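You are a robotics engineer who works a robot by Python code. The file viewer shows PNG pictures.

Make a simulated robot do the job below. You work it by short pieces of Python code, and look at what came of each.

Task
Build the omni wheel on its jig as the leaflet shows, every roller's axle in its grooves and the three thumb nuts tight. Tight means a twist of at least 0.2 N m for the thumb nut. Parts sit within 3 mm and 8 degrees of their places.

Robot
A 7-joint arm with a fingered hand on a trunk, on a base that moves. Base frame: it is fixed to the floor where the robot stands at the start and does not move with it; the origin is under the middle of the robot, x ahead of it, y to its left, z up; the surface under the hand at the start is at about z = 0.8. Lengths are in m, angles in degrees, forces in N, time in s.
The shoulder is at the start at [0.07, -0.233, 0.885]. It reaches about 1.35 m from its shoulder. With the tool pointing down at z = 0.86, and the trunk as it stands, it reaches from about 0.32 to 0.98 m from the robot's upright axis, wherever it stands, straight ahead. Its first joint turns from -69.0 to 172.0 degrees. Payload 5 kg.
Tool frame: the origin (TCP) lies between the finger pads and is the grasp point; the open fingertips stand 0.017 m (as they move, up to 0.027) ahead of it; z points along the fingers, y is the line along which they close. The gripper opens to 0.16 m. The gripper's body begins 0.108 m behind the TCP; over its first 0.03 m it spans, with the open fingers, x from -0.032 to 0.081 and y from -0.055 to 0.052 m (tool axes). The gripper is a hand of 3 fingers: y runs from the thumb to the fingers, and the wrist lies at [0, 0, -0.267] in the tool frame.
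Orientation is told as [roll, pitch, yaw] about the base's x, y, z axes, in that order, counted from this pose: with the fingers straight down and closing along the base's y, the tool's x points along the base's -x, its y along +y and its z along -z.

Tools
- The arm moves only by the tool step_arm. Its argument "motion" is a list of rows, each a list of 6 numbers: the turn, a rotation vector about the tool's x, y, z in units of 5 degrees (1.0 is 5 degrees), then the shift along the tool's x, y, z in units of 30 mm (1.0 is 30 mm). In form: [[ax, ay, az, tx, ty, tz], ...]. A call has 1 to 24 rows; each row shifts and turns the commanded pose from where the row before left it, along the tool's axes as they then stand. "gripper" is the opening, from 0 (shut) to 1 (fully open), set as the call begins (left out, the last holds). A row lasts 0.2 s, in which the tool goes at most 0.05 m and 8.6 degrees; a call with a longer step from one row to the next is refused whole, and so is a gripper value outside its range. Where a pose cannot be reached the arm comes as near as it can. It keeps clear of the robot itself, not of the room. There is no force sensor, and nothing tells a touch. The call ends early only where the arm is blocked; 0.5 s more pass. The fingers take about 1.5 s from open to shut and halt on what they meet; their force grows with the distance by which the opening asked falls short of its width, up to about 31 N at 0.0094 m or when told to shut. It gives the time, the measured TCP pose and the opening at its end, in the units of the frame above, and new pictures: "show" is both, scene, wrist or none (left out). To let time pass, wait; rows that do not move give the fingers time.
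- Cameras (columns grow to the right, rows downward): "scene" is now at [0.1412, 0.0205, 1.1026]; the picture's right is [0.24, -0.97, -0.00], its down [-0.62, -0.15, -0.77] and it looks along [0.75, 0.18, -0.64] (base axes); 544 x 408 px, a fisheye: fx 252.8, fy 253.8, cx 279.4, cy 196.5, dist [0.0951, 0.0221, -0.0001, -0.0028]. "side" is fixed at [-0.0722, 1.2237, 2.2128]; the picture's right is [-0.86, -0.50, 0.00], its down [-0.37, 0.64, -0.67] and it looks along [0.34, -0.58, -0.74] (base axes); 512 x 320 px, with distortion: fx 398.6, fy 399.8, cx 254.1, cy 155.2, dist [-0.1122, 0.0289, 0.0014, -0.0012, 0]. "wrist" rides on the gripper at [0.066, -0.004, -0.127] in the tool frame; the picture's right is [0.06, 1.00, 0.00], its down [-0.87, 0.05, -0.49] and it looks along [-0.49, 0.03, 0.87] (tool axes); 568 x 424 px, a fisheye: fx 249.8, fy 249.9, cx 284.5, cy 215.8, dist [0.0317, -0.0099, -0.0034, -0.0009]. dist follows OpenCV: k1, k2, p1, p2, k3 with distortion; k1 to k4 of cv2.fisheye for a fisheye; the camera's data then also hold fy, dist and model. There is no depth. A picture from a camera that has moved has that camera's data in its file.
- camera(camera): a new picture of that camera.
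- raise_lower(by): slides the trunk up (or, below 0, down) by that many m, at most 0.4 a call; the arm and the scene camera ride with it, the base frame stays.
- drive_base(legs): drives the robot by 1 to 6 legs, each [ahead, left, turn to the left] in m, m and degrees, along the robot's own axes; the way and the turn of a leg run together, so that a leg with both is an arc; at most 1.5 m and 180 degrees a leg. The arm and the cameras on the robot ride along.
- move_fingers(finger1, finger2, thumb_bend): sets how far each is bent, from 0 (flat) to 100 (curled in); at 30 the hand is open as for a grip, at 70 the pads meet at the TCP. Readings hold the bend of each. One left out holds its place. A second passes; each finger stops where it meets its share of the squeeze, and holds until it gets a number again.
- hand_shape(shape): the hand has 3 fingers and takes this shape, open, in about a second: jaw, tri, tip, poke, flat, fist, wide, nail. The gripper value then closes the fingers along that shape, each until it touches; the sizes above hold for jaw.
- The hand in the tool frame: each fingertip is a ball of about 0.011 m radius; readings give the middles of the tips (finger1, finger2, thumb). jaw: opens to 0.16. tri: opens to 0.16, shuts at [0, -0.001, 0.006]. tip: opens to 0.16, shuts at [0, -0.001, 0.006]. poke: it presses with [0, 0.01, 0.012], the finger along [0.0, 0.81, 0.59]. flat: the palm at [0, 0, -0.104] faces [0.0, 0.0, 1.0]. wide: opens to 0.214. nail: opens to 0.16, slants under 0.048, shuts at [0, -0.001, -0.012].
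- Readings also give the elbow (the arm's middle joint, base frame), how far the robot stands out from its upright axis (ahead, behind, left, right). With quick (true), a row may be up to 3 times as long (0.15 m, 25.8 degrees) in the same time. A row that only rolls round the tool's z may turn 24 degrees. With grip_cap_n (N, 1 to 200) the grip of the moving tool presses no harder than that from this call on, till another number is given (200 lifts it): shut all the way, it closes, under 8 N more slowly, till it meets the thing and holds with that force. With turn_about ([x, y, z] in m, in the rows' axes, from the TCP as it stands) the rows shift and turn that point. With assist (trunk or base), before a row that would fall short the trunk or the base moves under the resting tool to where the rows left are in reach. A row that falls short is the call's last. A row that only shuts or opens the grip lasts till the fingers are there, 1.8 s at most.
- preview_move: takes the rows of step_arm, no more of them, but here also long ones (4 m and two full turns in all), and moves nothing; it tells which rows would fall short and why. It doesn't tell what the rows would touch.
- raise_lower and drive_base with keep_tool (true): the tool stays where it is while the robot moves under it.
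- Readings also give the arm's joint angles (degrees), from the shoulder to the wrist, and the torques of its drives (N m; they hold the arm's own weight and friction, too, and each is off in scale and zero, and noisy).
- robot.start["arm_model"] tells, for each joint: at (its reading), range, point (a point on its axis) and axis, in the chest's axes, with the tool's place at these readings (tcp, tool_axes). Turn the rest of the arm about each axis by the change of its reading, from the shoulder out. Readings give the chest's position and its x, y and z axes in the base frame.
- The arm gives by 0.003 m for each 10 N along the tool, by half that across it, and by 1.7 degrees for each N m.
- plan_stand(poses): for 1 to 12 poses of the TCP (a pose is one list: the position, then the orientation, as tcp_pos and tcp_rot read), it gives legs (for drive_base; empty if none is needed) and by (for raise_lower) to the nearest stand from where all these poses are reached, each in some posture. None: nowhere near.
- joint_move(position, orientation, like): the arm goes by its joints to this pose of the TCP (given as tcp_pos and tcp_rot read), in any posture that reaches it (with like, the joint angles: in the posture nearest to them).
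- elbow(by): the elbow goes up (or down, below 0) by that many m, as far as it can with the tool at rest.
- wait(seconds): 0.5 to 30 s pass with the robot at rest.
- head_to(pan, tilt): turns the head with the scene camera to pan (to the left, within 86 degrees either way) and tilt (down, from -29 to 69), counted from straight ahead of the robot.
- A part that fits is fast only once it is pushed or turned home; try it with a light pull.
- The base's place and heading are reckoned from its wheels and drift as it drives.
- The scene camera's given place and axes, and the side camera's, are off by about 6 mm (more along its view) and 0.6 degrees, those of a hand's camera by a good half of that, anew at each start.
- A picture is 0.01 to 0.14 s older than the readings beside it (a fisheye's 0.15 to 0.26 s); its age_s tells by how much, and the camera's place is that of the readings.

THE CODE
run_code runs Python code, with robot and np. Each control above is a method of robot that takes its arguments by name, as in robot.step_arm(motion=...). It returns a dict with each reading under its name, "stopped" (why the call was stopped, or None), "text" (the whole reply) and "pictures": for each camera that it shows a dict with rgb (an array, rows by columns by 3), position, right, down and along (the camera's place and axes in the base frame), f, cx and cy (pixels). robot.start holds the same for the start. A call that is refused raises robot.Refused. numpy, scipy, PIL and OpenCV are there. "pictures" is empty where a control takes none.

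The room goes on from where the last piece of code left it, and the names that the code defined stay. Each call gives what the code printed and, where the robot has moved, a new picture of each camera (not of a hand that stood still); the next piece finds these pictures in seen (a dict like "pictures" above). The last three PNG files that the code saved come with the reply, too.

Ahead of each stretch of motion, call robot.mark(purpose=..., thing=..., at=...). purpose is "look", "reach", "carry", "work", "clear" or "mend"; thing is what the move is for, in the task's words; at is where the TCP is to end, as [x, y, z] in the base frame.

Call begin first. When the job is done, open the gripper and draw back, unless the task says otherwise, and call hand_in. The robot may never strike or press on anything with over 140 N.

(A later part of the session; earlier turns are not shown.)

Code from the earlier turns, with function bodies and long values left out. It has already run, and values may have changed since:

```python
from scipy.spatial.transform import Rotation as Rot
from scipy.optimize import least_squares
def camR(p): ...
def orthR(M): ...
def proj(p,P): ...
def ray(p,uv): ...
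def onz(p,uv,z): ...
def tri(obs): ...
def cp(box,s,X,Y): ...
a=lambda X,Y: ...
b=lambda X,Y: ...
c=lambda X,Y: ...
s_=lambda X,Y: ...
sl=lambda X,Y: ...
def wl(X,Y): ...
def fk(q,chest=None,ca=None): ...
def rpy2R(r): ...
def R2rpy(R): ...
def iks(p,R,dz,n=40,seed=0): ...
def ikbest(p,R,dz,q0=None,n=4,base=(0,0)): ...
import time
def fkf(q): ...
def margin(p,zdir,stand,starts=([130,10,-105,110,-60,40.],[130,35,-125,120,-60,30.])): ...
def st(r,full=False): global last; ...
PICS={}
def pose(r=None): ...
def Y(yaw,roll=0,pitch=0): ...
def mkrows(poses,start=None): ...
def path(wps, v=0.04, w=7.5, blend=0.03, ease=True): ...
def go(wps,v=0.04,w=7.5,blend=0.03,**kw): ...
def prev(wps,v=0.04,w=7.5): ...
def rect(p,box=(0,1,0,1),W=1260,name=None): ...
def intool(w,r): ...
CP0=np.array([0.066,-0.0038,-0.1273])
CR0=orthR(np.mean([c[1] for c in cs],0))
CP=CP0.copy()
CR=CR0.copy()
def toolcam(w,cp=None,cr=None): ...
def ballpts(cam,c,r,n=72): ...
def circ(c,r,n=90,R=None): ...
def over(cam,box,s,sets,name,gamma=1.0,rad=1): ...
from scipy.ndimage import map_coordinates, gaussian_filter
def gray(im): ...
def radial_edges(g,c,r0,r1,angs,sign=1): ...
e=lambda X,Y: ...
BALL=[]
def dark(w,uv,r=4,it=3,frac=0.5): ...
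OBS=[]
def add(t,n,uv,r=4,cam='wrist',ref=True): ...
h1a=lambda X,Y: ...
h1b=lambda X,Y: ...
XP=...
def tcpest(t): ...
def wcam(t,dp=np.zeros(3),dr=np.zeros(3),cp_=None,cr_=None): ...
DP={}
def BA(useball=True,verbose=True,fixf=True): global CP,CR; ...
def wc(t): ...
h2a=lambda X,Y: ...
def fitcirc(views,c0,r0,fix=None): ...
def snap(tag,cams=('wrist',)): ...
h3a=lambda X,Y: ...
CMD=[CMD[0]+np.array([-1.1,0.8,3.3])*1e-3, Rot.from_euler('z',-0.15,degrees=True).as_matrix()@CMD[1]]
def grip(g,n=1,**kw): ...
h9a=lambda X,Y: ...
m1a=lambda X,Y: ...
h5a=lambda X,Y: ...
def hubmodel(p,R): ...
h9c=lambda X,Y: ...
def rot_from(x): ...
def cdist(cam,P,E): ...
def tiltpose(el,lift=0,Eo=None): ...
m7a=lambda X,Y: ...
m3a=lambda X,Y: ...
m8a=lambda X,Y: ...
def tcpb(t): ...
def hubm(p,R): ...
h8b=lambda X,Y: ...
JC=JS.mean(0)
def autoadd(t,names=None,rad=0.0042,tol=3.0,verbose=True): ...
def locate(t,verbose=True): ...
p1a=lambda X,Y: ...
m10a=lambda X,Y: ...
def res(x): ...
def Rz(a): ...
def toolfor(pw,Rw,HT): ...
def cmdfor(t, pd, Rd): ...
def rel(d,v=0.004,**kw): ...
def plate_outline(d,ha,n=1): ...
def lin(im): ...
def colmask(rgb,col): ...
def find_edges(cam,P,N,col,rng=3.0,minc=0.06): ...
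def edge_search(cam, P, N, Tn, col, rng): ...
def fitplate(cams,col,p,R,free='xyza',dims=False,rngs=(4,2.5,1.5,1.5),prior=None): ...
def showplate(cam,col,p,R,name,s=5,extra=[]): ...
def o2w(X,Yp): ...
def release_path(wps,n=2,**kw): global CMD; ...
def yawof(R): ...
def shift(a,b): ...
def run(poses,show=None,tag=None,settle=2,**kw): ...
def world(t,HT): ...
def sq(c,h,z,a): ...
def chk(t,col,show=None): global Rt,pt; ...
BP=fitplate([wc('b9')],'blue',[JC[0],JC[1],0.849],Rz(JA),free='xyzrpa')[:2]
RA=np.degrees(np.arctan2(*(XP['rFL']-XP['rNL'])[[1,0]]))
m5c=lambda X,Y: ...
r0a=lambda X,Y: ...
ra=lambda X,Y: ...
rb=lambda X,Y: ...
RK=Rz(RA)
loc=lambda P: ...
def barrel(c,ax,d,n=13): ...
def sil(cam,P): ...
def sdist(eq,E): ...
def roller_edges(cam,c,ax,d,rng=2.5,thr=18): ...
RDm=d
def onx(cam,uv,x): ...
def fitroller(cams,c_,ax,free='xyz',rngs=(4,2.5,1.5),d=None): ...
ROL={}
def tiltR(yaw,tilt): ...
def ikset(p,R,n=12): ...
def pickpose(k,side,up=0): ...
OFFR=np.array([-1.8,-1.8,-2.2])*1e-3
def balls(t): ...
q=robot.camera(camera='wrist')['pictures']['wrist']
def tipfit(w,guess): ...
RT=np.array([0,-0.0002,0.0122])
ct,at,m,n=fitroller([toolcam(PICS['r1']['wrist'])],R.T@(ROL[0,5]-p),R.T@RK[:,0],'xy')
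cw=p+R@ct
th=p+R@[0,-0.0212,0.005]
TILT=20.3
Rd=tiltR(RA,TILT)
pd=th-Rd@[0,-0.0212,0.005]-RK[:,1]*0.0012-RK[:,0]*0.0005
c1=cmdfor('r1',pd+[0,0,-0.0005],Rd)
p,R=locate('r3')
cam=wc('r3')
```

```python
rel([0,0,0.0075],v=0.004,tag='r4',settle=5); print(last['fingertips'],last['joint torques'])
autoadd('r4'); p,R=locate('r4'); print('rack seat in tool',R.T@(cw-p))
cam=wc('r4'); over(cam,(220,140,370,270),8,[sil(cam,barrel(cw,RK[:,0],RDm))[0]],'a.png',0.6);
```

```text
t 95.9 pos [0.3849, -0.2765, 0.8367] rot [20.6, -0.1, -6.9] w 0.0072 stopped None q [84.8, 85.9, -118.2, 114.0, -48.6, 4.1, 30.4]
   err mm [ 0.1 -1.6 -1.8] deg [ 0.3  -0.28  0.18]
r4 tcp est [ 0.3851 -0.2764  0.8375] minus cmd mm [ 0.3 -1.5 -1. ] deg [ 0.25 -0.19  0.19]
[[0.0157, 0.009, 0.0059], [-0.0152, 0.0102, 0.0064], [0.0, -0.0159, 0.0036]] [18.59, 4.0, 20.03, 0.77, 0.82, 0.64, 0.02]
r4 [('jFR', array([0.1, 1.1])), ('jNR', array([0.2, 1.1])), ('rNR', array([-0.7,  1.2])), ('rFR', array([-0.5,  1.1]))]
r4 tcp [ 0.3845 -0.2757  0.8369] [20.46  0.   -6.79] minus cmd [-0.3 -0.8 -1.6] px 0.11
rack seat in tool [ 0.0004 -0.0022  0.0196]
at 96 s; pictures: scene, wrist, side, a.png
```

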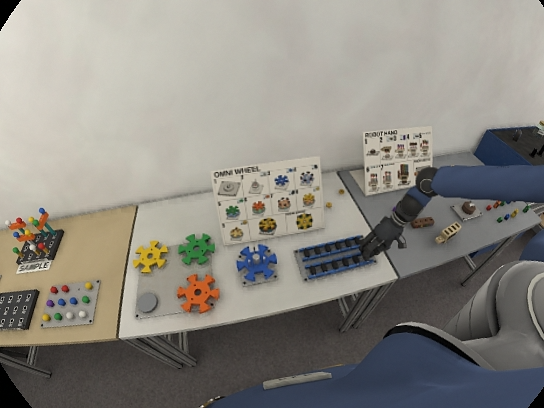

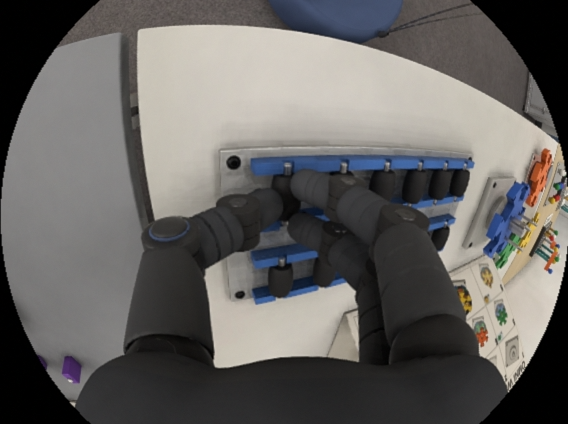

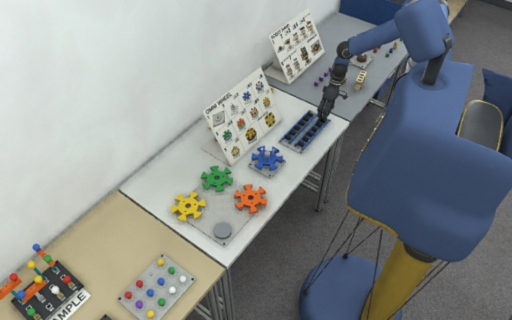

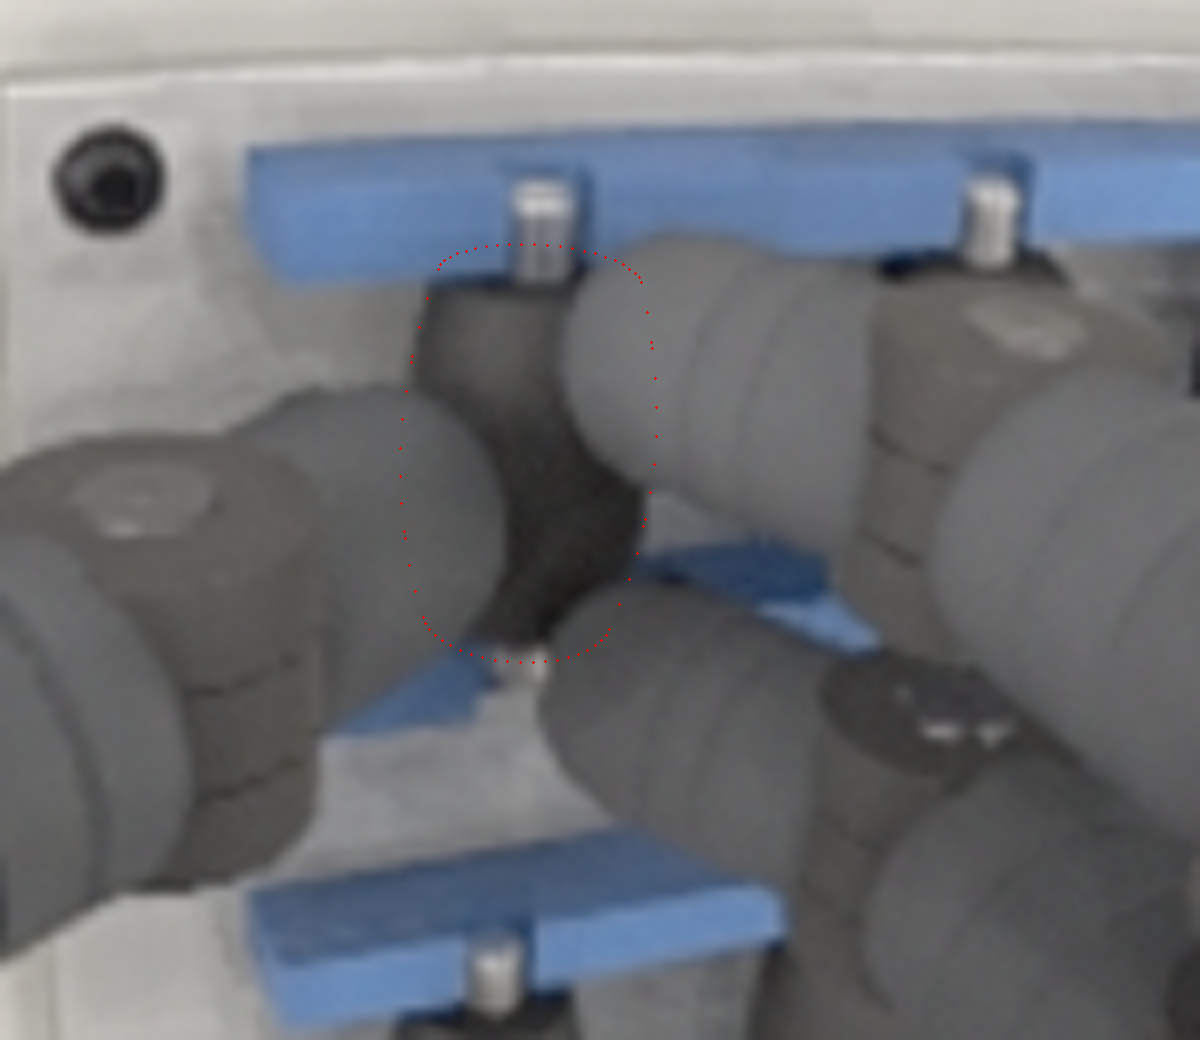

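```python
def Rx(a): return Rot.from_euler('x',a,degrees=True).as_matrix()
def Ry(a): return Rot.from_euler('y',a,degrees=True).as_matrix()
PSI=21.2
def pinchR(beta,tilt,pitch): return Y(beta-90)@Rx(tilt)@Ry(pitch)@Rz(PSI)
Rd=pinchR(RA+90,12,10); print(Rd,'unused finger dz',(Rd@[-0.03,0,0])[2],(pinchR(RA+90,12,-10)@[-0.03,0,0])[2])
PITCH=10 if (Rd@[-0.03,0,0])[2]>(pinchR(RA+90,12,-10)@[-0.03,0,0])[2] else -10
Rd=pinchR(RA+90,12,PITCH); RT=np.array([0.0078,-0.0003,0.0079])
pd=ROL[0,0]+[0,0,0.032]-Rd@RT
robot.mark(purpose='reach',thing='roller',at=[float(v) for v in ROL[0,0]-Rd@RT])
W=[(CMD[0]+[0,0,0.025],CMD[1]),(pd-OFFR,Rd)]; prev(W)
go(W,v=0.035,blend=0.02,gripper=0.2)
r=st(robot.move_fingers(finger1=61,finger2=100,thumb_bend=65.3)); snap('r5'); print(last['fingertips'],last['bend'])
cam=toolcam(PICS['r5']['wrist']); over(cam,(150,120,450,330),4,balls('r5'),'a.png',0.6);
```

```text
[[-0.8668  0.4583 -0.1963]
 [ 0.4916  0.8513 -0.1832]
 [ 0.0832 -0.2553 -0.9633]] unused finger dz -0.0024951759014056013 0.007006334449826387
every row is in reach
fingertips at the last pose, as now bent (base frame): [[0.408, -0.044, 0.849], [0.434, -0.057, 0.856], [0.409, -0.073, 0.858]]
t 98.2 pos [0.4148, -0.0587, 0.8616] rot [-7.8, -13.9, -25.6] w 0.0318 stopped None q [89.2, 43.5, -123.8, 131.5, -77.3, -32.6, 115.8]
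   err mm [-2.6 -1.5  0.3] deg [-0.15 -0.37  0.31]
t 99.5 pos [0.416, -0.0588, 0.8599] rot [-7.9, -13.7, -25.5] w 0.038 stopped None q [89.3, 43.4, -123.7, 131.4, -77.3, -32.3, 115.7]
r5 tcp est [ 0.4161 -0.0595  0.8606] minus cmd mm [-1.3 -2.2 -0.7] deg [-0.1  -0.18  0.39]
[[0.0152, 0.0272, 0.0067], [-0.0154, 0.0091, -0.0005], [0.0, -0.0215, 0.0055]] [61.0, 72.0, 65.0]
at 99 s; pictures: scene, wrist, side, a.png
```

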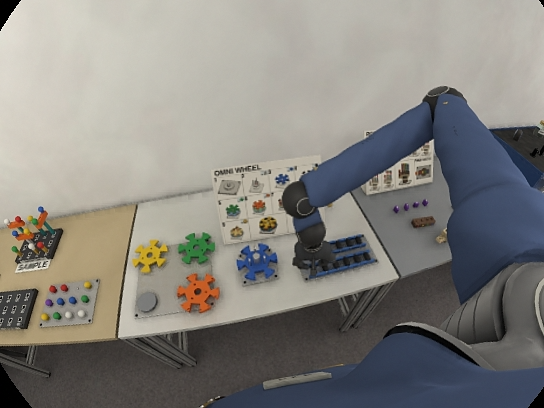

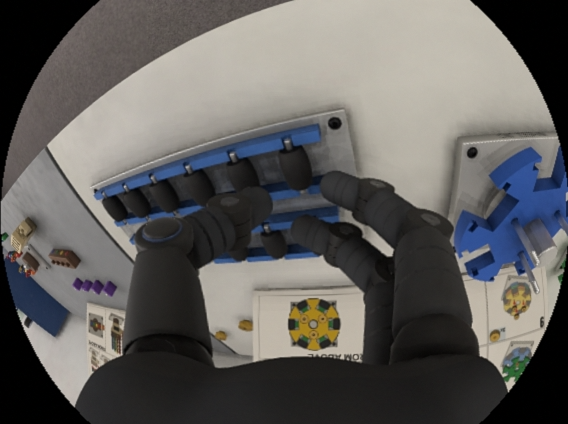

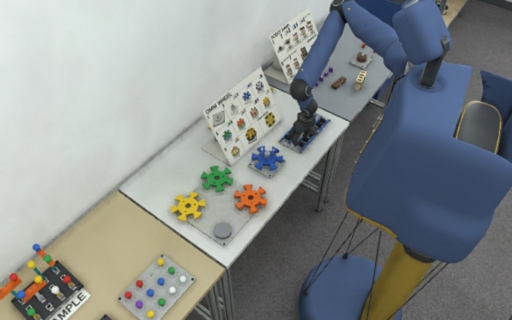

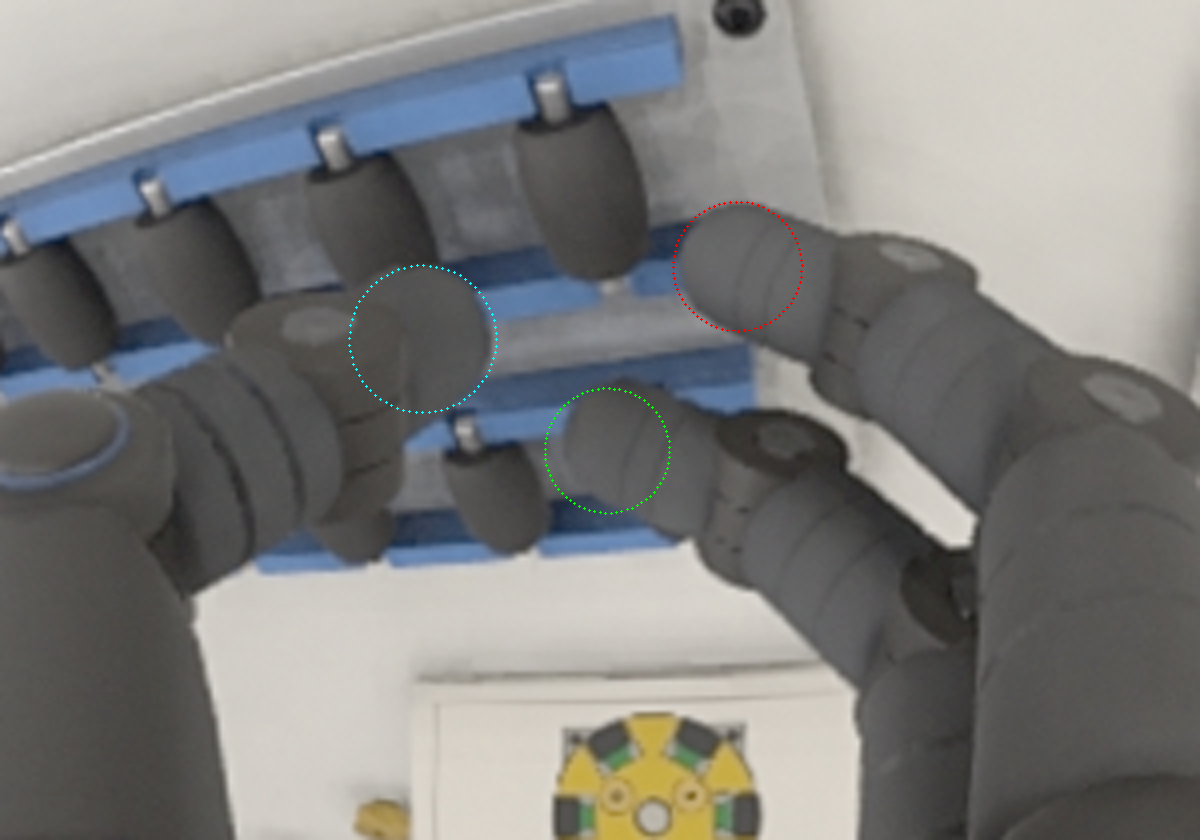

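```python
r=st(robot.wait(seconds=1.5)); snap('r6'); print(last['fingertips'],last['bend'])
cam=toolcam(PICS['r6']['wrist']); over(cam,(150,120,450,380),4,balls('r6'),'a.png',0.6);
```

```text
t 101.0 pos [0.416, -0.0588, 0.8599] rot [-7.8, -13.7, -25.5] w 0.0382 stopped None q [89.3, 43.4, -123.7, 131.4, -77.3, -32.3, 115.7]
r6 tcp est [ 0.4161 -0.0595  0.8606] minus cmd mm [-1.3 -2.2 -0.7] deg [-0.06 -0.2   0.4 ]
[[0.0152, 0.0272, 0.0067], [-0.0149, -0.013, -0.012], [-0.0003, -0.0233, 0.0049]] [61.0, 82.0, 65.0]
at 101 s; pictures: scene, wrist, side, a.png
```

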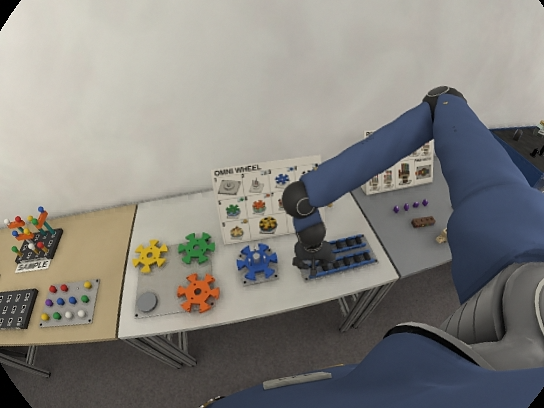

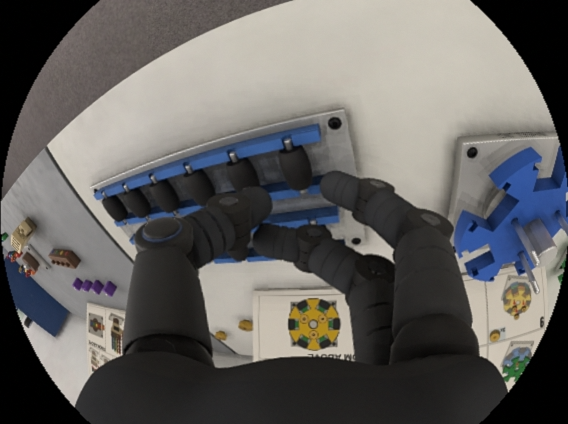

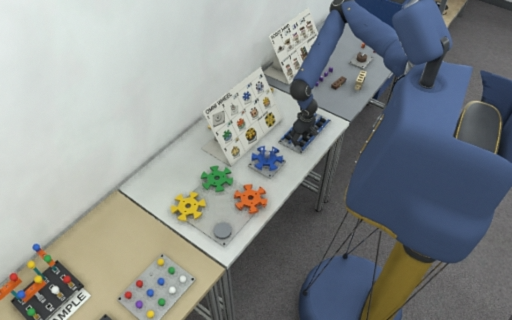

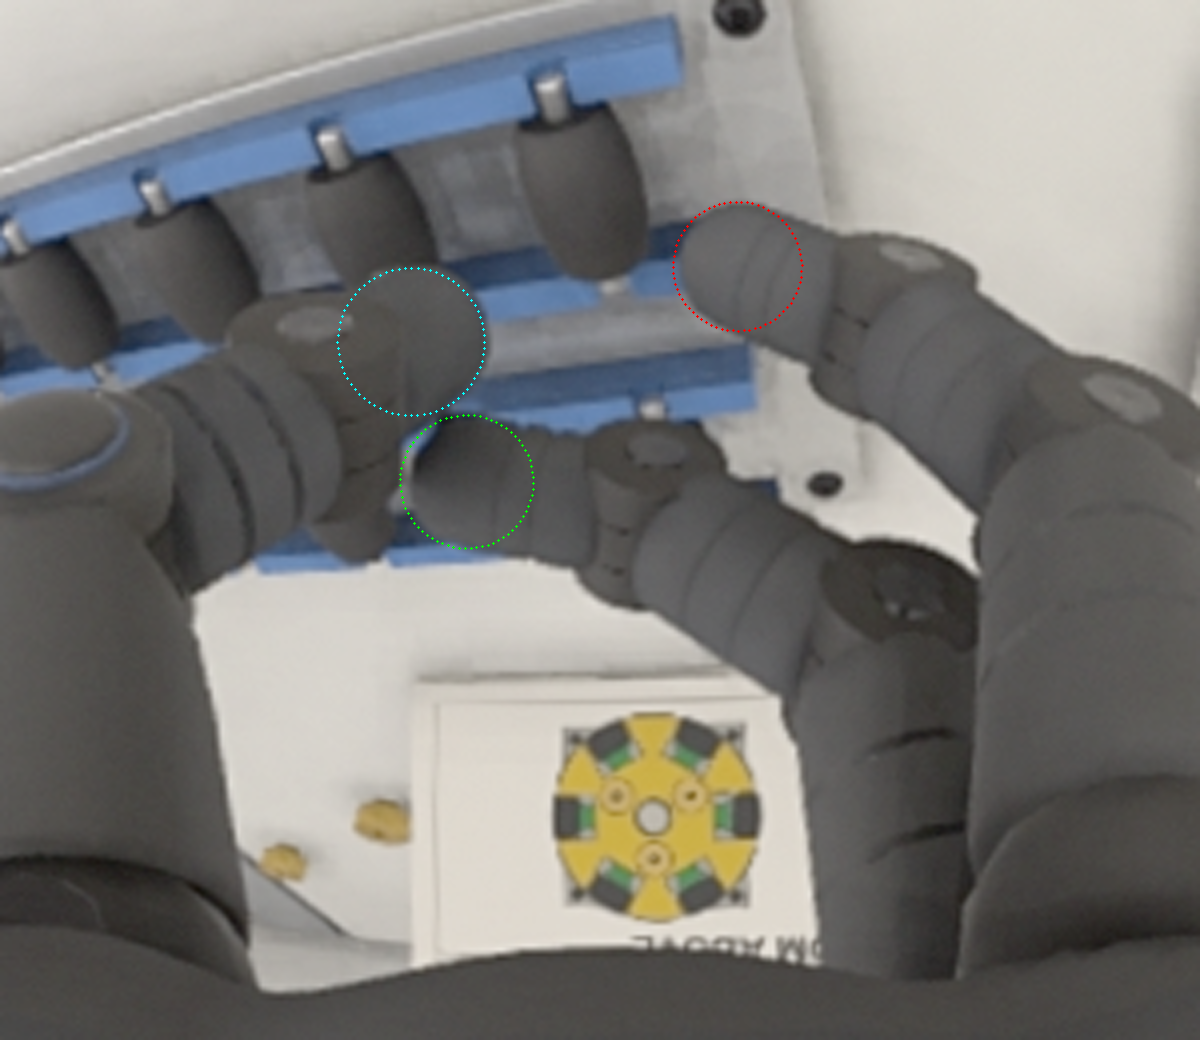

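```python
r=st(robot.move_fingers(finger2=79)); snap('r7'); print(last['fingertips'],last['bend'])
autoadd('r7'); p,R=locate('r7'); print(tipfit(PICS['r7']['wrist'],last['fingertips']))
ct,at,m,n=fitroller([wc('r7')],ROL[0,0],RK[:,0],'xy'); print(loc(ct),m,n)
for pit in (0,-10):
  for al in (-7.3,52.7,112.7,172.7,232.7,292.7,22.7,82.7,142.7,202.7,262.7,322.7):
    u_=Rz(al)[:,0]; o=ikset(np.array([JC[0],JC[1],0.86])+0.064*u_,pinchR(al,29,pit)); print(pit,al,[(int(q[4]),int(q[6])) for q in o][:9])
```

```text
t 101.9 pos [0.416, -0.0588, 0.8599] rot [-7.8, -13.7, -25.5] w 0.0382 stopped None q [89.3, 43.4, -123.7, 131.4, -77.3, -32.3, 115.7]
r7 tcp est [ 0.4161 -0.0595  0.8606] minus cmd mm [-1.3 -2.2 -0.7] deg [-0.06 -0.2   0.4 ]
[[0.0152, 0.0272, 0.0067], [-0.0154, -0.0084, -0.0082], [0.0, -0.0218, 0.0049]] [61.0, 79.0, 65.0]
r7 [('jNR', array([0.2, 0.6])), ('rFL', array([-0.1,  1.2])), ('rNL', array([-0.1,  1. ]))]
r7 tcp [ 0.4157 -0.0593  0.8596] [ -7.75 -13.64 -25.59] minus cmd [-1.7 -2.1 -1.7] px 0.21
[np.float64(27.9), np.float64(-6.7), np.float64(-22.0)]
[ 22.5 -33.6 817.7] 0.17170126172675282 49
0 -7.3 [(-82, 175), (-76, 177), (-70, 179), (-64, -177), (-58, -175), (-52, -172), (-46, -169), (-40, -166)]
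0 52.7 [(-82, 137), (-76, 139), (-70, 141), (-64, 143), (-58, 146)]
0 112.7 [(-82, 111), (-76, 112), (-70, 113), (-64, 115), (-58, 116)]
0 172.7 [(-82, 60), (-76, 61), (-70, 62), (-64, 63)]
0 232.7 [(-82, -80), (-76, -79), (-70, -79), (-64, -77), (-58, -76), (-52, -75), (-46, -74), (-40, -72), (-34, -71)]
0 292.7 [(-82, -134), (-76, -133), (-70, -132), (-64, -130), (-58, -128), (-52, -126), (-46, -124), (-40, -122), (-34, -119)]
0 22.7 [(-82, 154), (-76, 156), (-70, 158), (-64, 161), (-58, 163), (-52, 166)]
0 82.7 [(-82, 124), (-76, 125), (-70, 127), (-64, 129), (-58, 131)]
0 142.7 [(-82, 95), (-76, 96), (-70, 97), (-64, 98)]
0 202.7 [(-82, -32), (-76, -31), (-70, -30), (-64, -29), (-58, -28), (-52, -26), (-46, -25), (-40, -23), (-34, -21)]
0 262.7 [(-82, -108), (-76, -108), (-70, -106), (-64, -105), (-58, -104), (-52, -102), (-46, -100), (-40, -99), (-34, -97)]
0 322.7 [(-82, -160), (-76, -158), (-70, -156), (-64, -154), (-58, -152), (-52, -149), (-46, -147), (-40, -144), (-34, -141)]
-10 -7.3 [(-82, 176), (-76, 178), (-70, -179), (-64, -176), (-58, -173), (-52, -170)]
-10 52.7 [(-82, 143), (-76, 144), (-70, 146), (-64, 148)]
-10 112.7 [(-82, 117), (-76, 118), (-70, 119), (-64, 121)]
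-10 172.7 [(-82, 23), (-76, 24), (-70, 26), (-64, 27), (-58, 29), (-52, 31), (-46, 33), (-40, 35)]
-10 232.7 [(-82, -83), (-76, -82), (-70, -81), (-64, -80), (-58, -78), (-52, -77), (-46, -76), (-40, -74), (-34, -73)]
-10 292.7 [(-82, -134), (-76, -133), (-70, -131), (-64, -129), (-58, -127), (-52, -125), (-46, -123), (-40, -120), (-34, -118)]
-10 22.7 [(-82, 157), (-76, 159), (-70, 161), (-64, 164), (-58, 166)]
-10 82.7 [(-82, 130), (-76, 132), (-70, 133), (-64, 135), (-58, 137)]
-10 142.7 [(-82, 96), (-76, 96), (-70, 97), (-64, 99)]
-10 202.7 [(-82, -52), (-76, -51), (-70, -51), (-64, -50), (-58, -49), (-52, -47), (-46, -46), (-40, -45), (-34, -43)]
-10 262.7 [(-82, -108), (-76, -107), (-70, -106), (-64, -105), (-58, -103), (-52, -101), (-46, -99), (-40, -97), (-34, -95)]
-10 322.7 [(-82, -160), (-76, -158), (-70, -156), (-64, -154), (-58, -151), (-52, -148), (-46, -146), (-40, -143)]
at 102 s; pictures: scene, wrist, side
```

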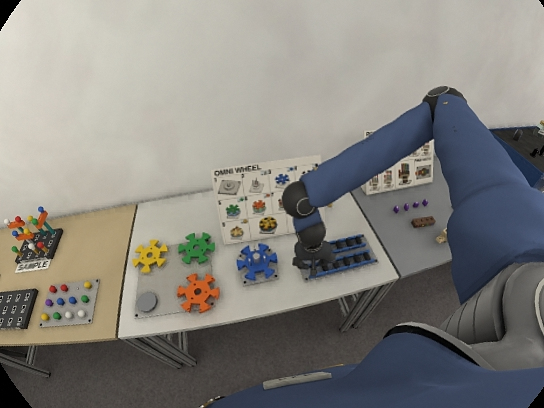

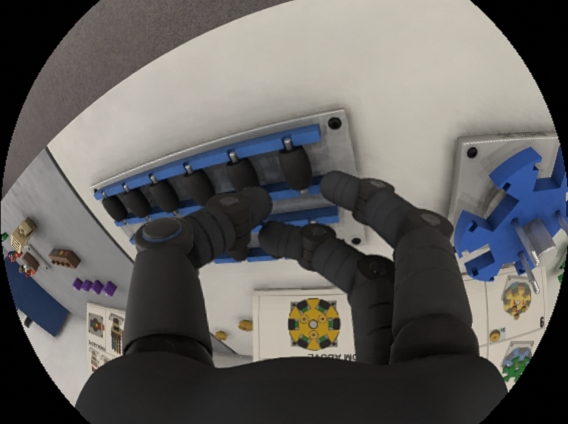

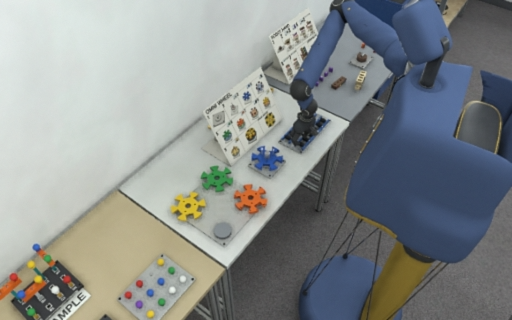

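```python
THB=np.array([0,-0.022,0.005])
def pickpose(cw,beta,up=0.0):
    R=pinchR(beta,6,0); ey=Rz(beta)[:,0]; return np.array(cw)-ey*0.0217+[0,0,0.0056+up]-R@THB,R
def relP(t,cw,beta,pts):
    p,R=tcpb(t); B=Rz(beta-90); return np.round(((np.array(pts)@R.T+p)-cw)@B*1e3,1)
cw=ct.copy(); beta=RA+90
go([cmdfor('r7',*pickpose(cw,beta,0.010))],v=0.012,w=6,tag='r8'); autoadd('r8'); p,R=locate('r8')
ct,at,m,n=fitroller([wc('r8')],cw,RK[:,0],'xy'); print(loc(ct),m,n)
print(relP('r8',cw,beta,[THB,[0.015,0.0275,0.006],[0.015,0.0166,0.006],[-0.015,-0.007,-0.008]]))
cam=wc('r8'); over(cam,(220,130,380,270),8,[sil(cam,barrel(cw,RK[:,0],RDm))[0]],'a.png',0.6);
```

```text
t 103.0 pos [0.418, -0.059, 0.8373] rot [-5.8, -2.3, -27.8] w 0.0382 stopped None q [87.4, 48.6, -120.6, 125.3, -70.1, -21.0, 102.6]
   err mm [-1.1 -1.8 -0.5] deg [-0.23 -0.18  0.29]
r8 tcp est [ 0.4182 -0.0589  0.837 ] minus cmd mm [-0.8 -1.7 -0.8] deg [-0.24 -0.21  0.3 ]
r8 [('jFR', array([-1.1,  2.3])), ('jNR', array([1. , 1.5])), ('rNL', array([0.5, 1.5]))]
r8 tcp [ 0.4178 -0.0587  0.8356] [ -5.8   -2.33 -27.47] minus cmd [-1.2 -1.5 -2.2] px 0.81
[ 22.9 -33.5 817.7] 0.20204089421481797 70
[[  0.5 -21.1  15.1]
 [  4.2  30.    8.5]
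 [  0.3  19.9   9.6]
 [ 19.8 -11.1  27.2]]
at 103 s; pictures: scene, wrist, side, a.png
```

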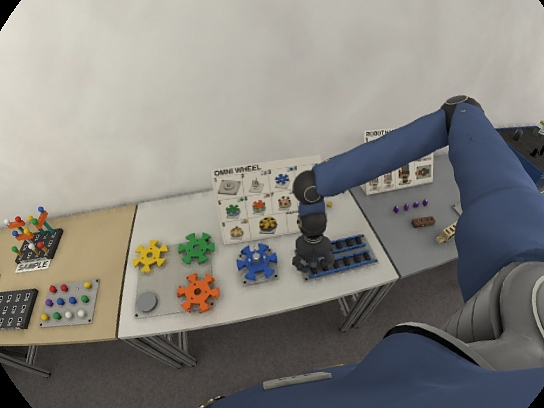

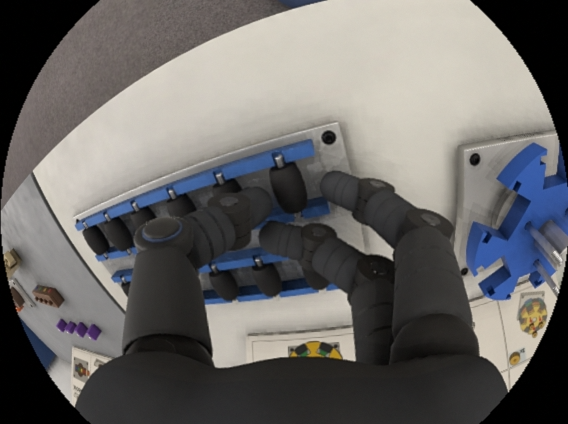

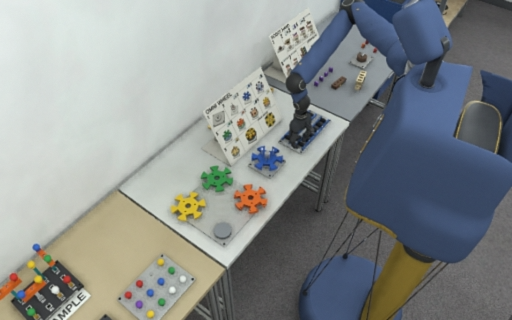

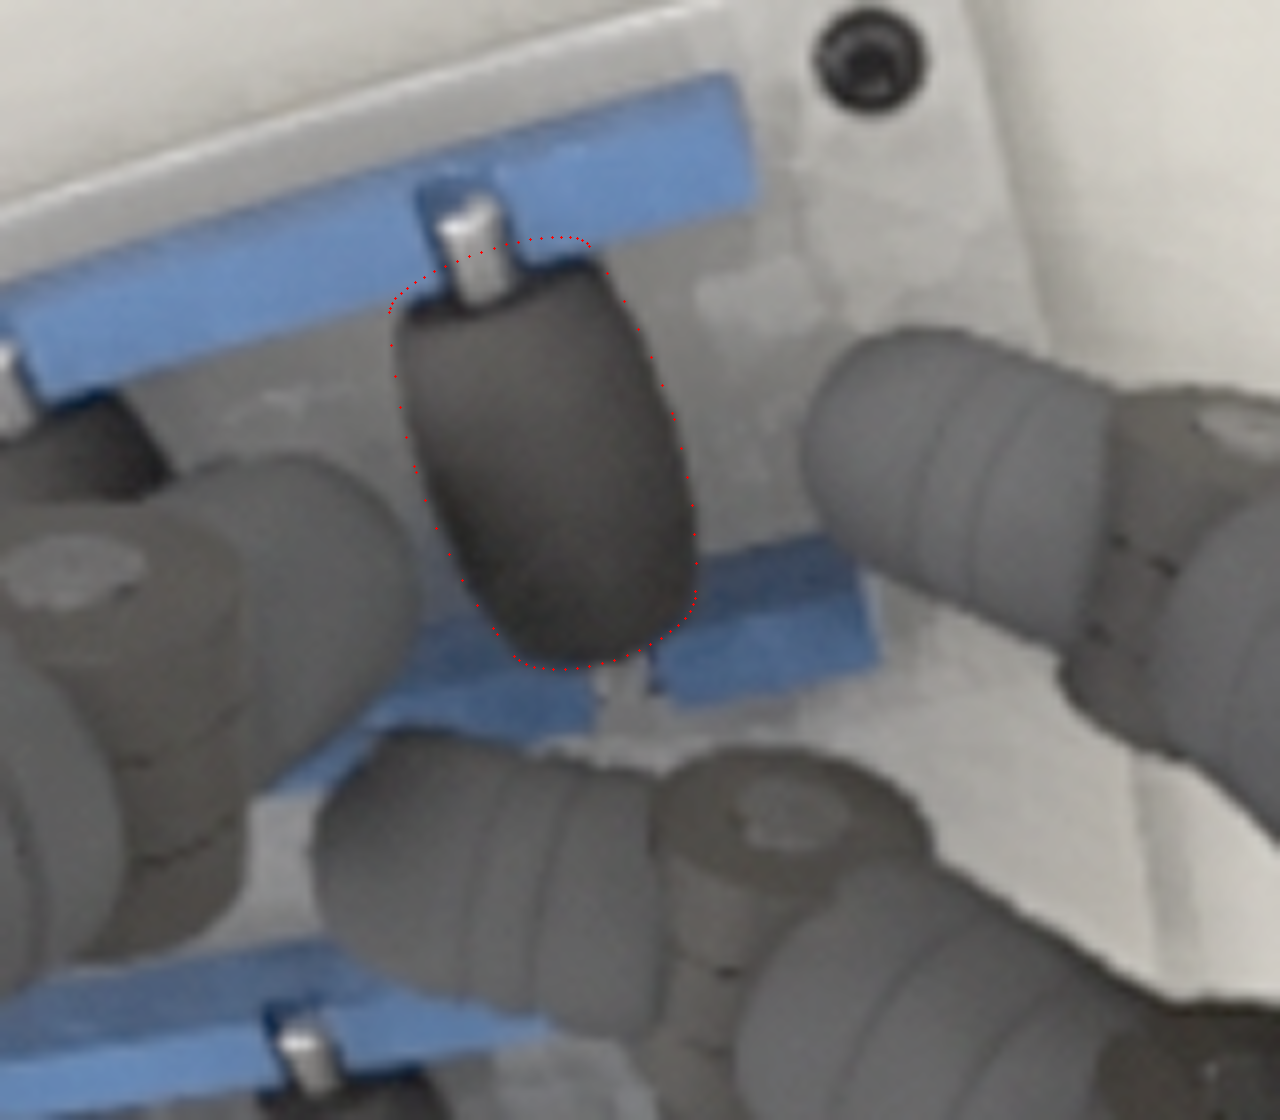

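```python
from scipy.sparse import lil_matrix
FRESH=lambda t:list(PICS).index(t)>=list(PICS).index('b5') or t in('s1','h5','m2','m4','m7','m10','p4','b3')
def BA2(verbose=True):
    global CP,CR
    obs=[o for o in OBS if o[1]=='wrist' and o[0]!='s0' and o[0] not in ('r5','r6')]
    cnt={}
    for o in obs: cnt[o[2]]=cnt.get(o[2],0)+1
    obs=[o for o in obs if cnt[o[2]]>1]
    ns=sorted({o[2] for o in obs}); ts=sorted({o[0] for o in obs})
    by={t:[(ns.index(o[2]),o[3]) for o in obs if o[0]==t] for t in ts}; TE={t:tcpest(t) for t in ts}
    x0=np.r_[CP-CP0,Rot.from_matrix(CR.T@CR0).as_rotvec(),0.0101,0.0117,np.ravel([XP[n] for n in ns]),np.ravel([DP.get(t,np.zeros(6)) for t in ts])]
    nX=8+3*len(ns)
    def un(x): return CP0+x[:3],CR0@Rot.from_rotvec(x[3:6]).as_matrix().T,x[8:nX].reshape(-1,3),x[nX:].reshape(-1,6)
    def res(x,sep=False):
        cp_,cr_,X,D=un(x); o=[];px={}
        for t,d in zip(ts,D):
            R=Rot.from_rotvec(d[3:]).as_matrix()@TE[t][1]; cam=toolcam(PICS[t]['wrist'],TE[t][0]+d[:3]+R@cp_,cr_@R.T)
            e_=proj(cam,X[[i for i,_ in by[t]]])-np.array([u for _,u in by[t]]); px[t]=e_; k=1 if FRESH(t) else 3
            o+=list(e_.ravel()/0.15)+list(d[:3]/0.0006/k)+list(d[3:]/np.radians(0.08)/k)
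        if sep: return px
        for t,i,E_ in BALL:
            cam=toolcam(PICS[t]['wrist'],cp_,cr_); rs=ray(cam,E_); v=np.array(PICS[t]['r']['fingertips'][i])-cam['position']
            o+=list((np.linalg.norm(np.cross(rs,v),axis=1)-x[6+(i==2)])/0.0005/np.sqrt(len(E_)/3))
        return np.r_[o,x[:3]/0.006,x[3:6]/np.radians(0.35),(x[6]-0.0105)/0.001,(x[7]-0.012)/0.001]
    n=len(res(x0)); sp=lil_matrix((n,len(x0))); sp[:,:8]=1; k=0
    for j,t in enumerate(ts):
        m=2*len(by[t])+6; sp[k:k+m,nX+6*j:nX+6*j+6]=1
        for a_,(i,_) in enumerate(by[t]): sp[k+2*a_:k+2*a_+2,8+3*i:11+3*i]=1
        k+=m
    from scipy.optimize._numdiff import approx_derivative, group_columns
    gr=group_columns(sp)
    s=least_squares(res,x0,jac=lambda x:approx_derivative(res,x,method='2-point',abs_step=1e-7,sparsity=(sp,gr)).toarray(),x_scale=1e-3,loss='cauchy',f_scale=2.5,max_nfev=25); cp_,cr_,X,D=un(s.x)
    print('cam off mm',np.round(s.x[:3]*1e3,1),'rot',np.round(np.degrees(s.x[3:6]),2),'r',s.x[6:8],'cost',round(s.cost,1),n)
    CP,CR=cp_,cr_
    for i,nm in enumerate(ns):
        if verbose: print(nm,X[i],np.round((X[i]-XP[nm])*1e3,1))
        XP[nm]=X[i]
    px=res(s.x,True)
    for t,d in zip(ts,D):
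        DP[t]=d
        if verbose and FRESH(t): print(t,np.round(d[:3]*1e3,1),np.round(np.degrees(d[3:]),2),'px',np.round(np.abs(px[t]).max(),2))
BA2()
```

```text
cam off mm [ 5.8 -3.4 -9. ] rot [ 0.11  0.22 -0.15] r [0.0102 0.0116] cost 80.6 582
foot [ 0.7671 -0.2171  0.8026] [-0.2  0.6 -0.1]
jFL [0.5616 0.1741 0.8138] [-0.8 -0.6  0.5]
jFR [0.549  0.0634 0.8131] [-0.5 -0.3  0.8]
jNL [0.4506 0.1876 0.8129] [-0.6 -0.6  0.2]
jNR [0.4378 0.0763 0.8127] [-0.3 -0.6  0.8]
n1 [ 0.6858 -0.268   0.8154] [-0.1  0.4  0.3]
n2 [ 0.7419 -0.3673  0.8135] [ 0.2  0.4 -0.8]
n3 [0.8674 0.0529 0.817 ] [-1.8 -1.3  1.5]
rFL [ 0.5124 -0.036   0.807 ] [-0.3 -0.1  1.4]
rFR [ 0.4796 -0.3158  0.8072] [-0.6  0.   1.8]
rNL [ 0.3914 -0.022   0.8066] [ 0.3 -0.3  1.2]
rNR [ 0.3582 -0.3019  0.8085] [-0.3 -0.6  3.1]
b5 [ 0.   0.6 -0.6] [ 0.04 -0.01 -0.01] px 0.03
b6 [ 1.1 -0.1 -0. ] [-0.   -0.02  0.04] px 0.05
b7 [-0.2  0.5 -0.3] [ 0.02 -0.01 -0.02] px 0.03
b8 [ 0.8 -0.2  0.2] [-0.12  0.11 -0.31] px 1.99
b9 [-0.1 -0.   0.6] [ 0.02 -0.03 -0.08] px 0.21
h5 [-0.  -0.3 -0.2] [-0.01 -0.    0.01] px 0.01
m10 [ 0.2  0.  -0.3] [-0.   -0.01  0.05] px 0.05
m2 [0.2 0.3 0.1] [ 0.01 -0.03  0.03] px 0.13
m4 [ 0.1 -0.3  0. ] [-0.01  0.01 -0.01] px 0.03
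m7 [ 0.7 -0.5 -0.1] [0.01 0.   0.01] px 0.08
p4 [-0.6 -0.7  1.1] [-0.01  0.02  0.03] px 0.12
r0 [-0.4  0.3 -0.1] [-0.   -0.01  0.03] px 0.1
r1 [-0.2 -0.3 -0.5] [-0.01 -0.01 -0.01] px 0.07
r2 [-0.4 -0.1  0.2] [ 0.   -0.02  0.02] px 0.07
r3 [ 0.4  0.2 -0.2] [-0.02  0.01  0.03] px 0.03
r4 [-0.2  0.4  0.3] [-0.01 -0.01  0.02] px 0.03
r7 [ 0.2 -0.1 -0. ] [ 0.01 -0.   -0.03] px 0.04
r8 [-0.1 -0.1 -0.8] [-0.02  0.06  0.11] px 1.49
s1 [-0.5  0.   0.1] [ 0.01  0.06 -0.02] px 0.15
at 103 s; pictures: none, as the robot has not moved
```

```python
OBS[:]=[o for o in OBS if not ((o[0]=='r8' and o[2]=='jFR') or (o[0]=='b8' and o[2] in('jNL','jNR')))]
XP['rNR'][2]=XP['rFR'][2]=0.8070
for n in ('rNR','rFR'):
    XP[n]=np.mean([onz(wc(o[0]),o[3],0.807)[0] for o in OBS if o[2]==n],0)
locate('r8');locate('b8')
JS=np.array([XP[n] for n in ('jFL','jFR','jNR','jNL')]); JC=JS.mean(0); d=(JS[0]+JS[1]-JS[2]-JS[3]); d2=(JS[0]+JS[3]-JS[1]-JS[2]); JA=(np.degrees(np.arctan2(d[1],d[0]))+np.degrees(np.arctan2(d2[1],d2[0]))-90)/2
dd=XP['rNL']+XP['rFL']-XP['rNR']-XP['rFR']; RA=np.degrees(np.arctan2(dd[1],dd[0]))-90; RK=Rz(RA); O=XP['rNL'].copy(); O[2]=0
print(JC,JA,RA)
c_,_,m,n=fitroller([wc(t) for t in ('r0','r7','r8','m5','m7','m10','b7','m4')],cw,RK[:,0],'xyz'); print(c_,loc(c_),m,n); ZR=c_[2]; cw=c_
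c5,_,m,n=fitroller([wc(t) for t in ('r0','r1','r7')],ROL[0,5],RK[:,0],'xyz'); print(loc(c5),m,n)
for row,x0 in ((0,loc(c_)[0]/1e3),(1,0.0993)):
    for i in range(6): ROL[row,i]=O+RK@[x0,-0.0337-0.043*i,ZR]
BP=fitplate([wc(t) for t in ('b9','r7','r8','r0')],'blue',*BP,free='xyza')[:2]
fitplate([wc('b9')],'blue',*BP,free='xyzrpa');
print(relP('r8',cw,beta,[THB,[0.015,0.0275,0.006],[0.015,0.0166,0.006],[-0.015,-0.007,-0.008]]),tipfit(PICS['r8']['wrist'],last['fingertips']))
```

```text
r8 tcp [ 0.418  -0.0591  0.8363] [ -5.81  -2.34 -27.74] minus cmd [-1.  -1.9 -1.5] px 0.04
b8 tcp [0.5016 0.1257 0.8471] [-0.23 -0.15 -7.68] minus cmd [-2.2 -0.   4. ] px 0.19
[0.4998 0.1253 0.8131] -6.648687241542127 -6.648703047874719
[ 0.4103 -0.0578  0.8186] [ 22.9 -33.4 818.6] 0.22286616696894157 501
[  23.2 -248.3  819.1] 0.29613325114650024 149
blue p [0.4998 0.1256 0.8507] rpy [-0.15 -0.07 -6.96] n 428 med px 0.17 sd [0.04 0.04 0.05 0.8 ] 
blue p [0.5    0.1255 0.8505] rpy [-0.27  0.05 -7.18] n 160 med px 0.13 sd [0.05 0.05 0.15 3.   2.89 1.11] 
[[ -0.1 -21.3  14.9]
 [  3.8  29.8   8.3]
 [ -0.1  19.7   9.4]
 [ 19.3 -11.4  26.9]] [np.float64(27.8), np.float64(-5.8), np.float64(-19.0)]
at 103 s; pictures: none, as the robot has not moved
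```

```python
go([cmdfor('r8',*pickpose(cw,beta,0.0))],v=0.005,w=6)
print(last['joint torques'])
r=st(robot.move_fingers(finger1=72)); snap('r9'); print(last['fingertips'],last['bend'],last['joint torques'])
autoadd('r9'); p,R=locate('r9'); print(relP('r9',cw,beta,last['fingertips']))
cam=wc('r9'); over(cam,(220,130,380,270),8,[sil(cam,barrel(cw,RK[:,0],RDm))[0]],'a.png',0.6);
```

```text
t 104.1 pos [0.4176, -0.0576, 0.8279] rot [-5.3, -1.8, -27.7] w 0.0376 stopped None q [86.5, 48.8, -120.5, 124.5, -69.2, -21.2, 101.5]
   err mm [-1.5  0.1 -0.6] deg [ 0.17 -0.02  0.44]
[33.65, 2.14, 16.93, 3.44, -0.36, 0.16, 0.05]
t 105.0 pos [0.4176, -0.058, 0.8282] rot [-5.3, -1.9, -27.7] w 0.0351 stopped None q [86.5, 49.0, -120.5, 124.5, -69.1, -21.1, 101.3]
r9 tcp est [ 0.4183 -0.0584  0.8285] minus cmd mm [-0.9 -0.7 -0.1] deg [ 0.13 -0.06  0.33]
[[0.0144, 0.0252, 0.0068], [-0.0154, -0.0084, -0.0082], [0.0, -0.0218, 0.0049]] [62.0, 79.0, 65.0] [34.02, 2.69, 15.43, 1.81, -0.86, -0.18, 0.05]
r9 [('jFR', array([ 1.1, -0.2])), ('jNR', array([ 1.2, -0.1])), ('rNL', array([ 1.5, -0.3]))]
r9 tcp [ 0.4181 -0.0593  0.8283] [ -5.33  -1.86 -27.84] minus cmd [-1.  -1.7 -0.3] px 0.07
[[  3.6  27.3   0. ]
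 [ 19.3 -13.1  19.1]
 [  0.1 -21.3   6.8]]
at 105 s; pictures: scene, wrist, side, a.png
```

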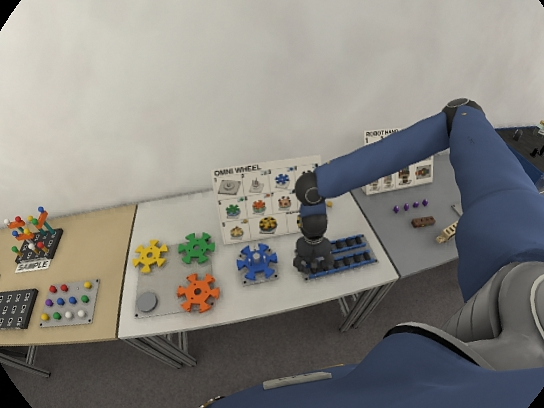

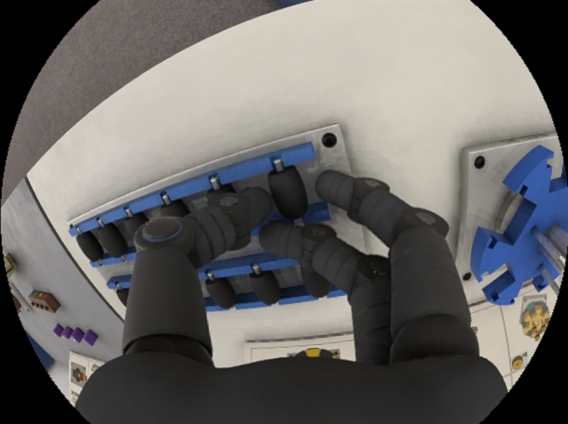

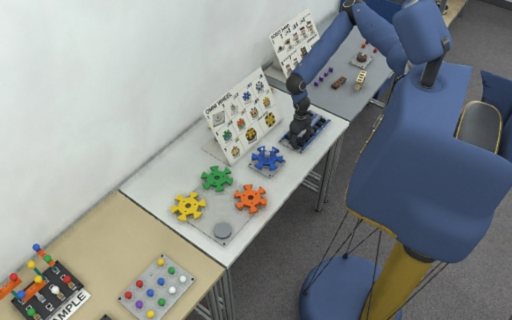

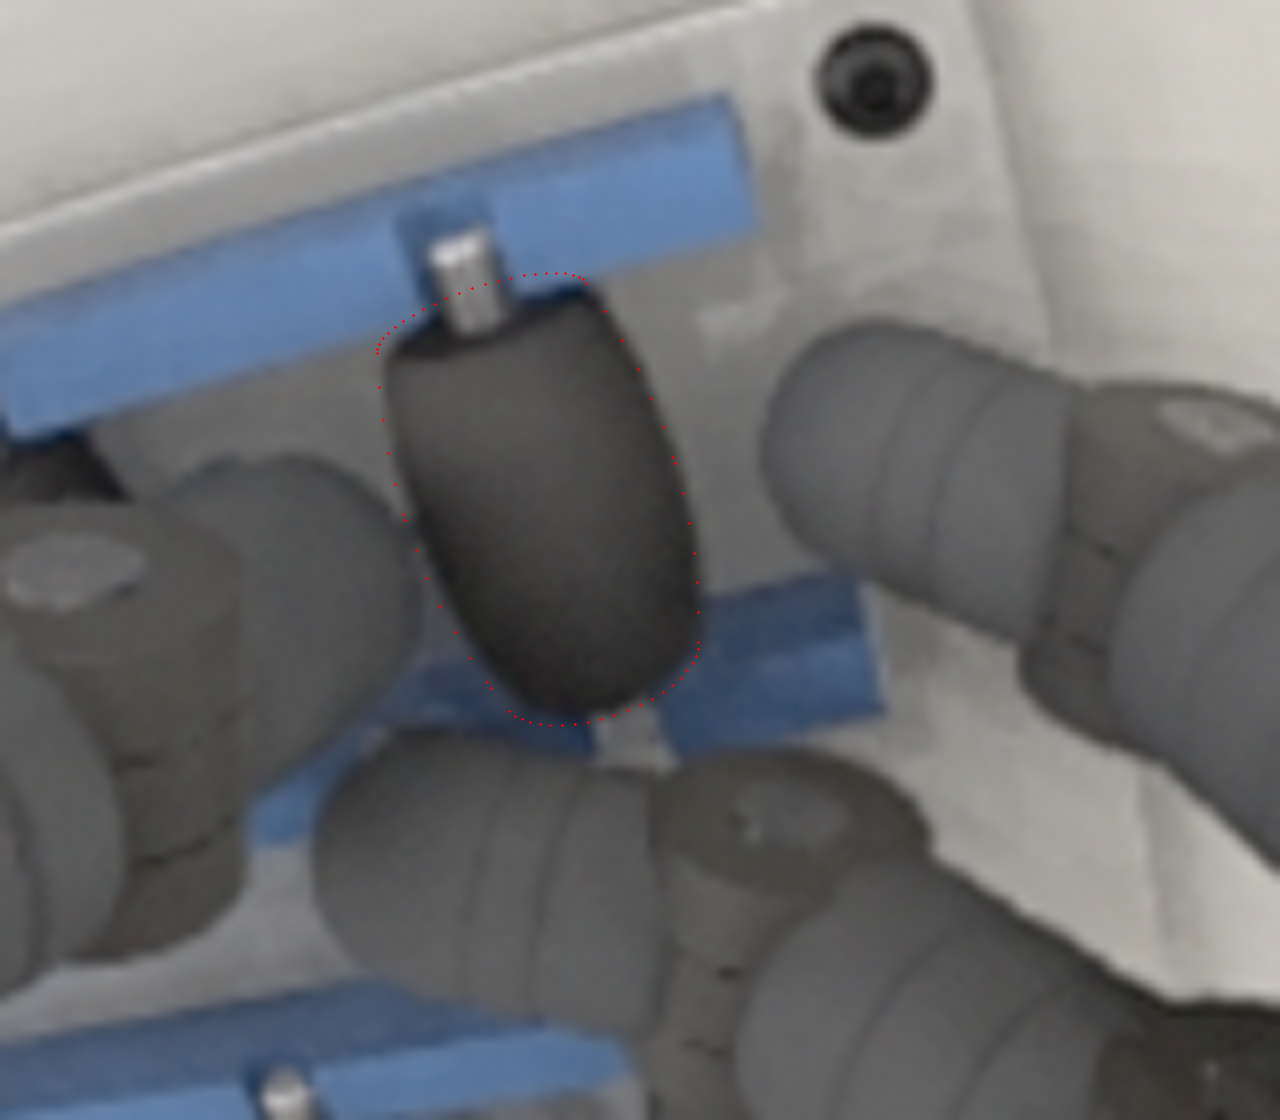

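```python
def pickpose(cw,beta,up=0.0):
    R=pinchR(beta,3.0,0); ey=Rz(beta)[:,0]; return np.array(cw)-ey*0.0215+[0,0,0.0053+up]-R@THB,R
c1=cmdfor('r8',*pickpose(cw,beta,0.0))
run([c1]*5,tag='r10'); print(last['fingertips'],last['bend'],last['joint torques'])
autoadd('r10'); p,R=locate('r10'); print(relP('r10',cw,beta,last['fingertips']))
cam=wc('r10'); over(cam,(220,130,380,270),8,[sil(cam,barrel(cw,RK[:,0],RDm))[0]],'a.png',0.6);
```

```text
t 106.7 pos [0.418, -0.0589, 0.8276] rot [-3.0, -0.9, -28.0] w 0.0348 stopped None q [86.2, 51.3, -119.9, 124.8, -66.7, -20.8, 98.3]
   err mm [-1.1 -1.3 -1.7] deg [-0.35  0.05  0.21]
r10 tcp est [ 0.4182 -0.0595  0.8276] minus cmd mm [-0.9 -1.9 -1.8] deg [-0.36  0.05  0.32]
[[0.0144, 0.0252, 0.0068], [-0.0154, -0.0084, -0.0082], [0.0, -0.0218, 0.0049]] [62.0, 79.0, 65.0] [34.68, 1.69, 17.1, 2.48, -0.35, 0.03, 0.24]
r10 [('jFR', array([-0.4, -1. ])), ('jNR', array([-0.6, -0.5])), ('rNL', array([ 0. , -0.5]))]
r10 tcp [ 0.4183 -0.0597  0.8285] [ -2.97  -0.94 -27.9 ] minus cmd [-0.9 -2.1 -0.8] px 0.11
[[  3.8  27.4   1.6]
 [ 19.5 -13.9  18.8]
 [  0.2 -21.5   6.1]]
at 107 s; pictures: scene, wrist, side, a.png
```

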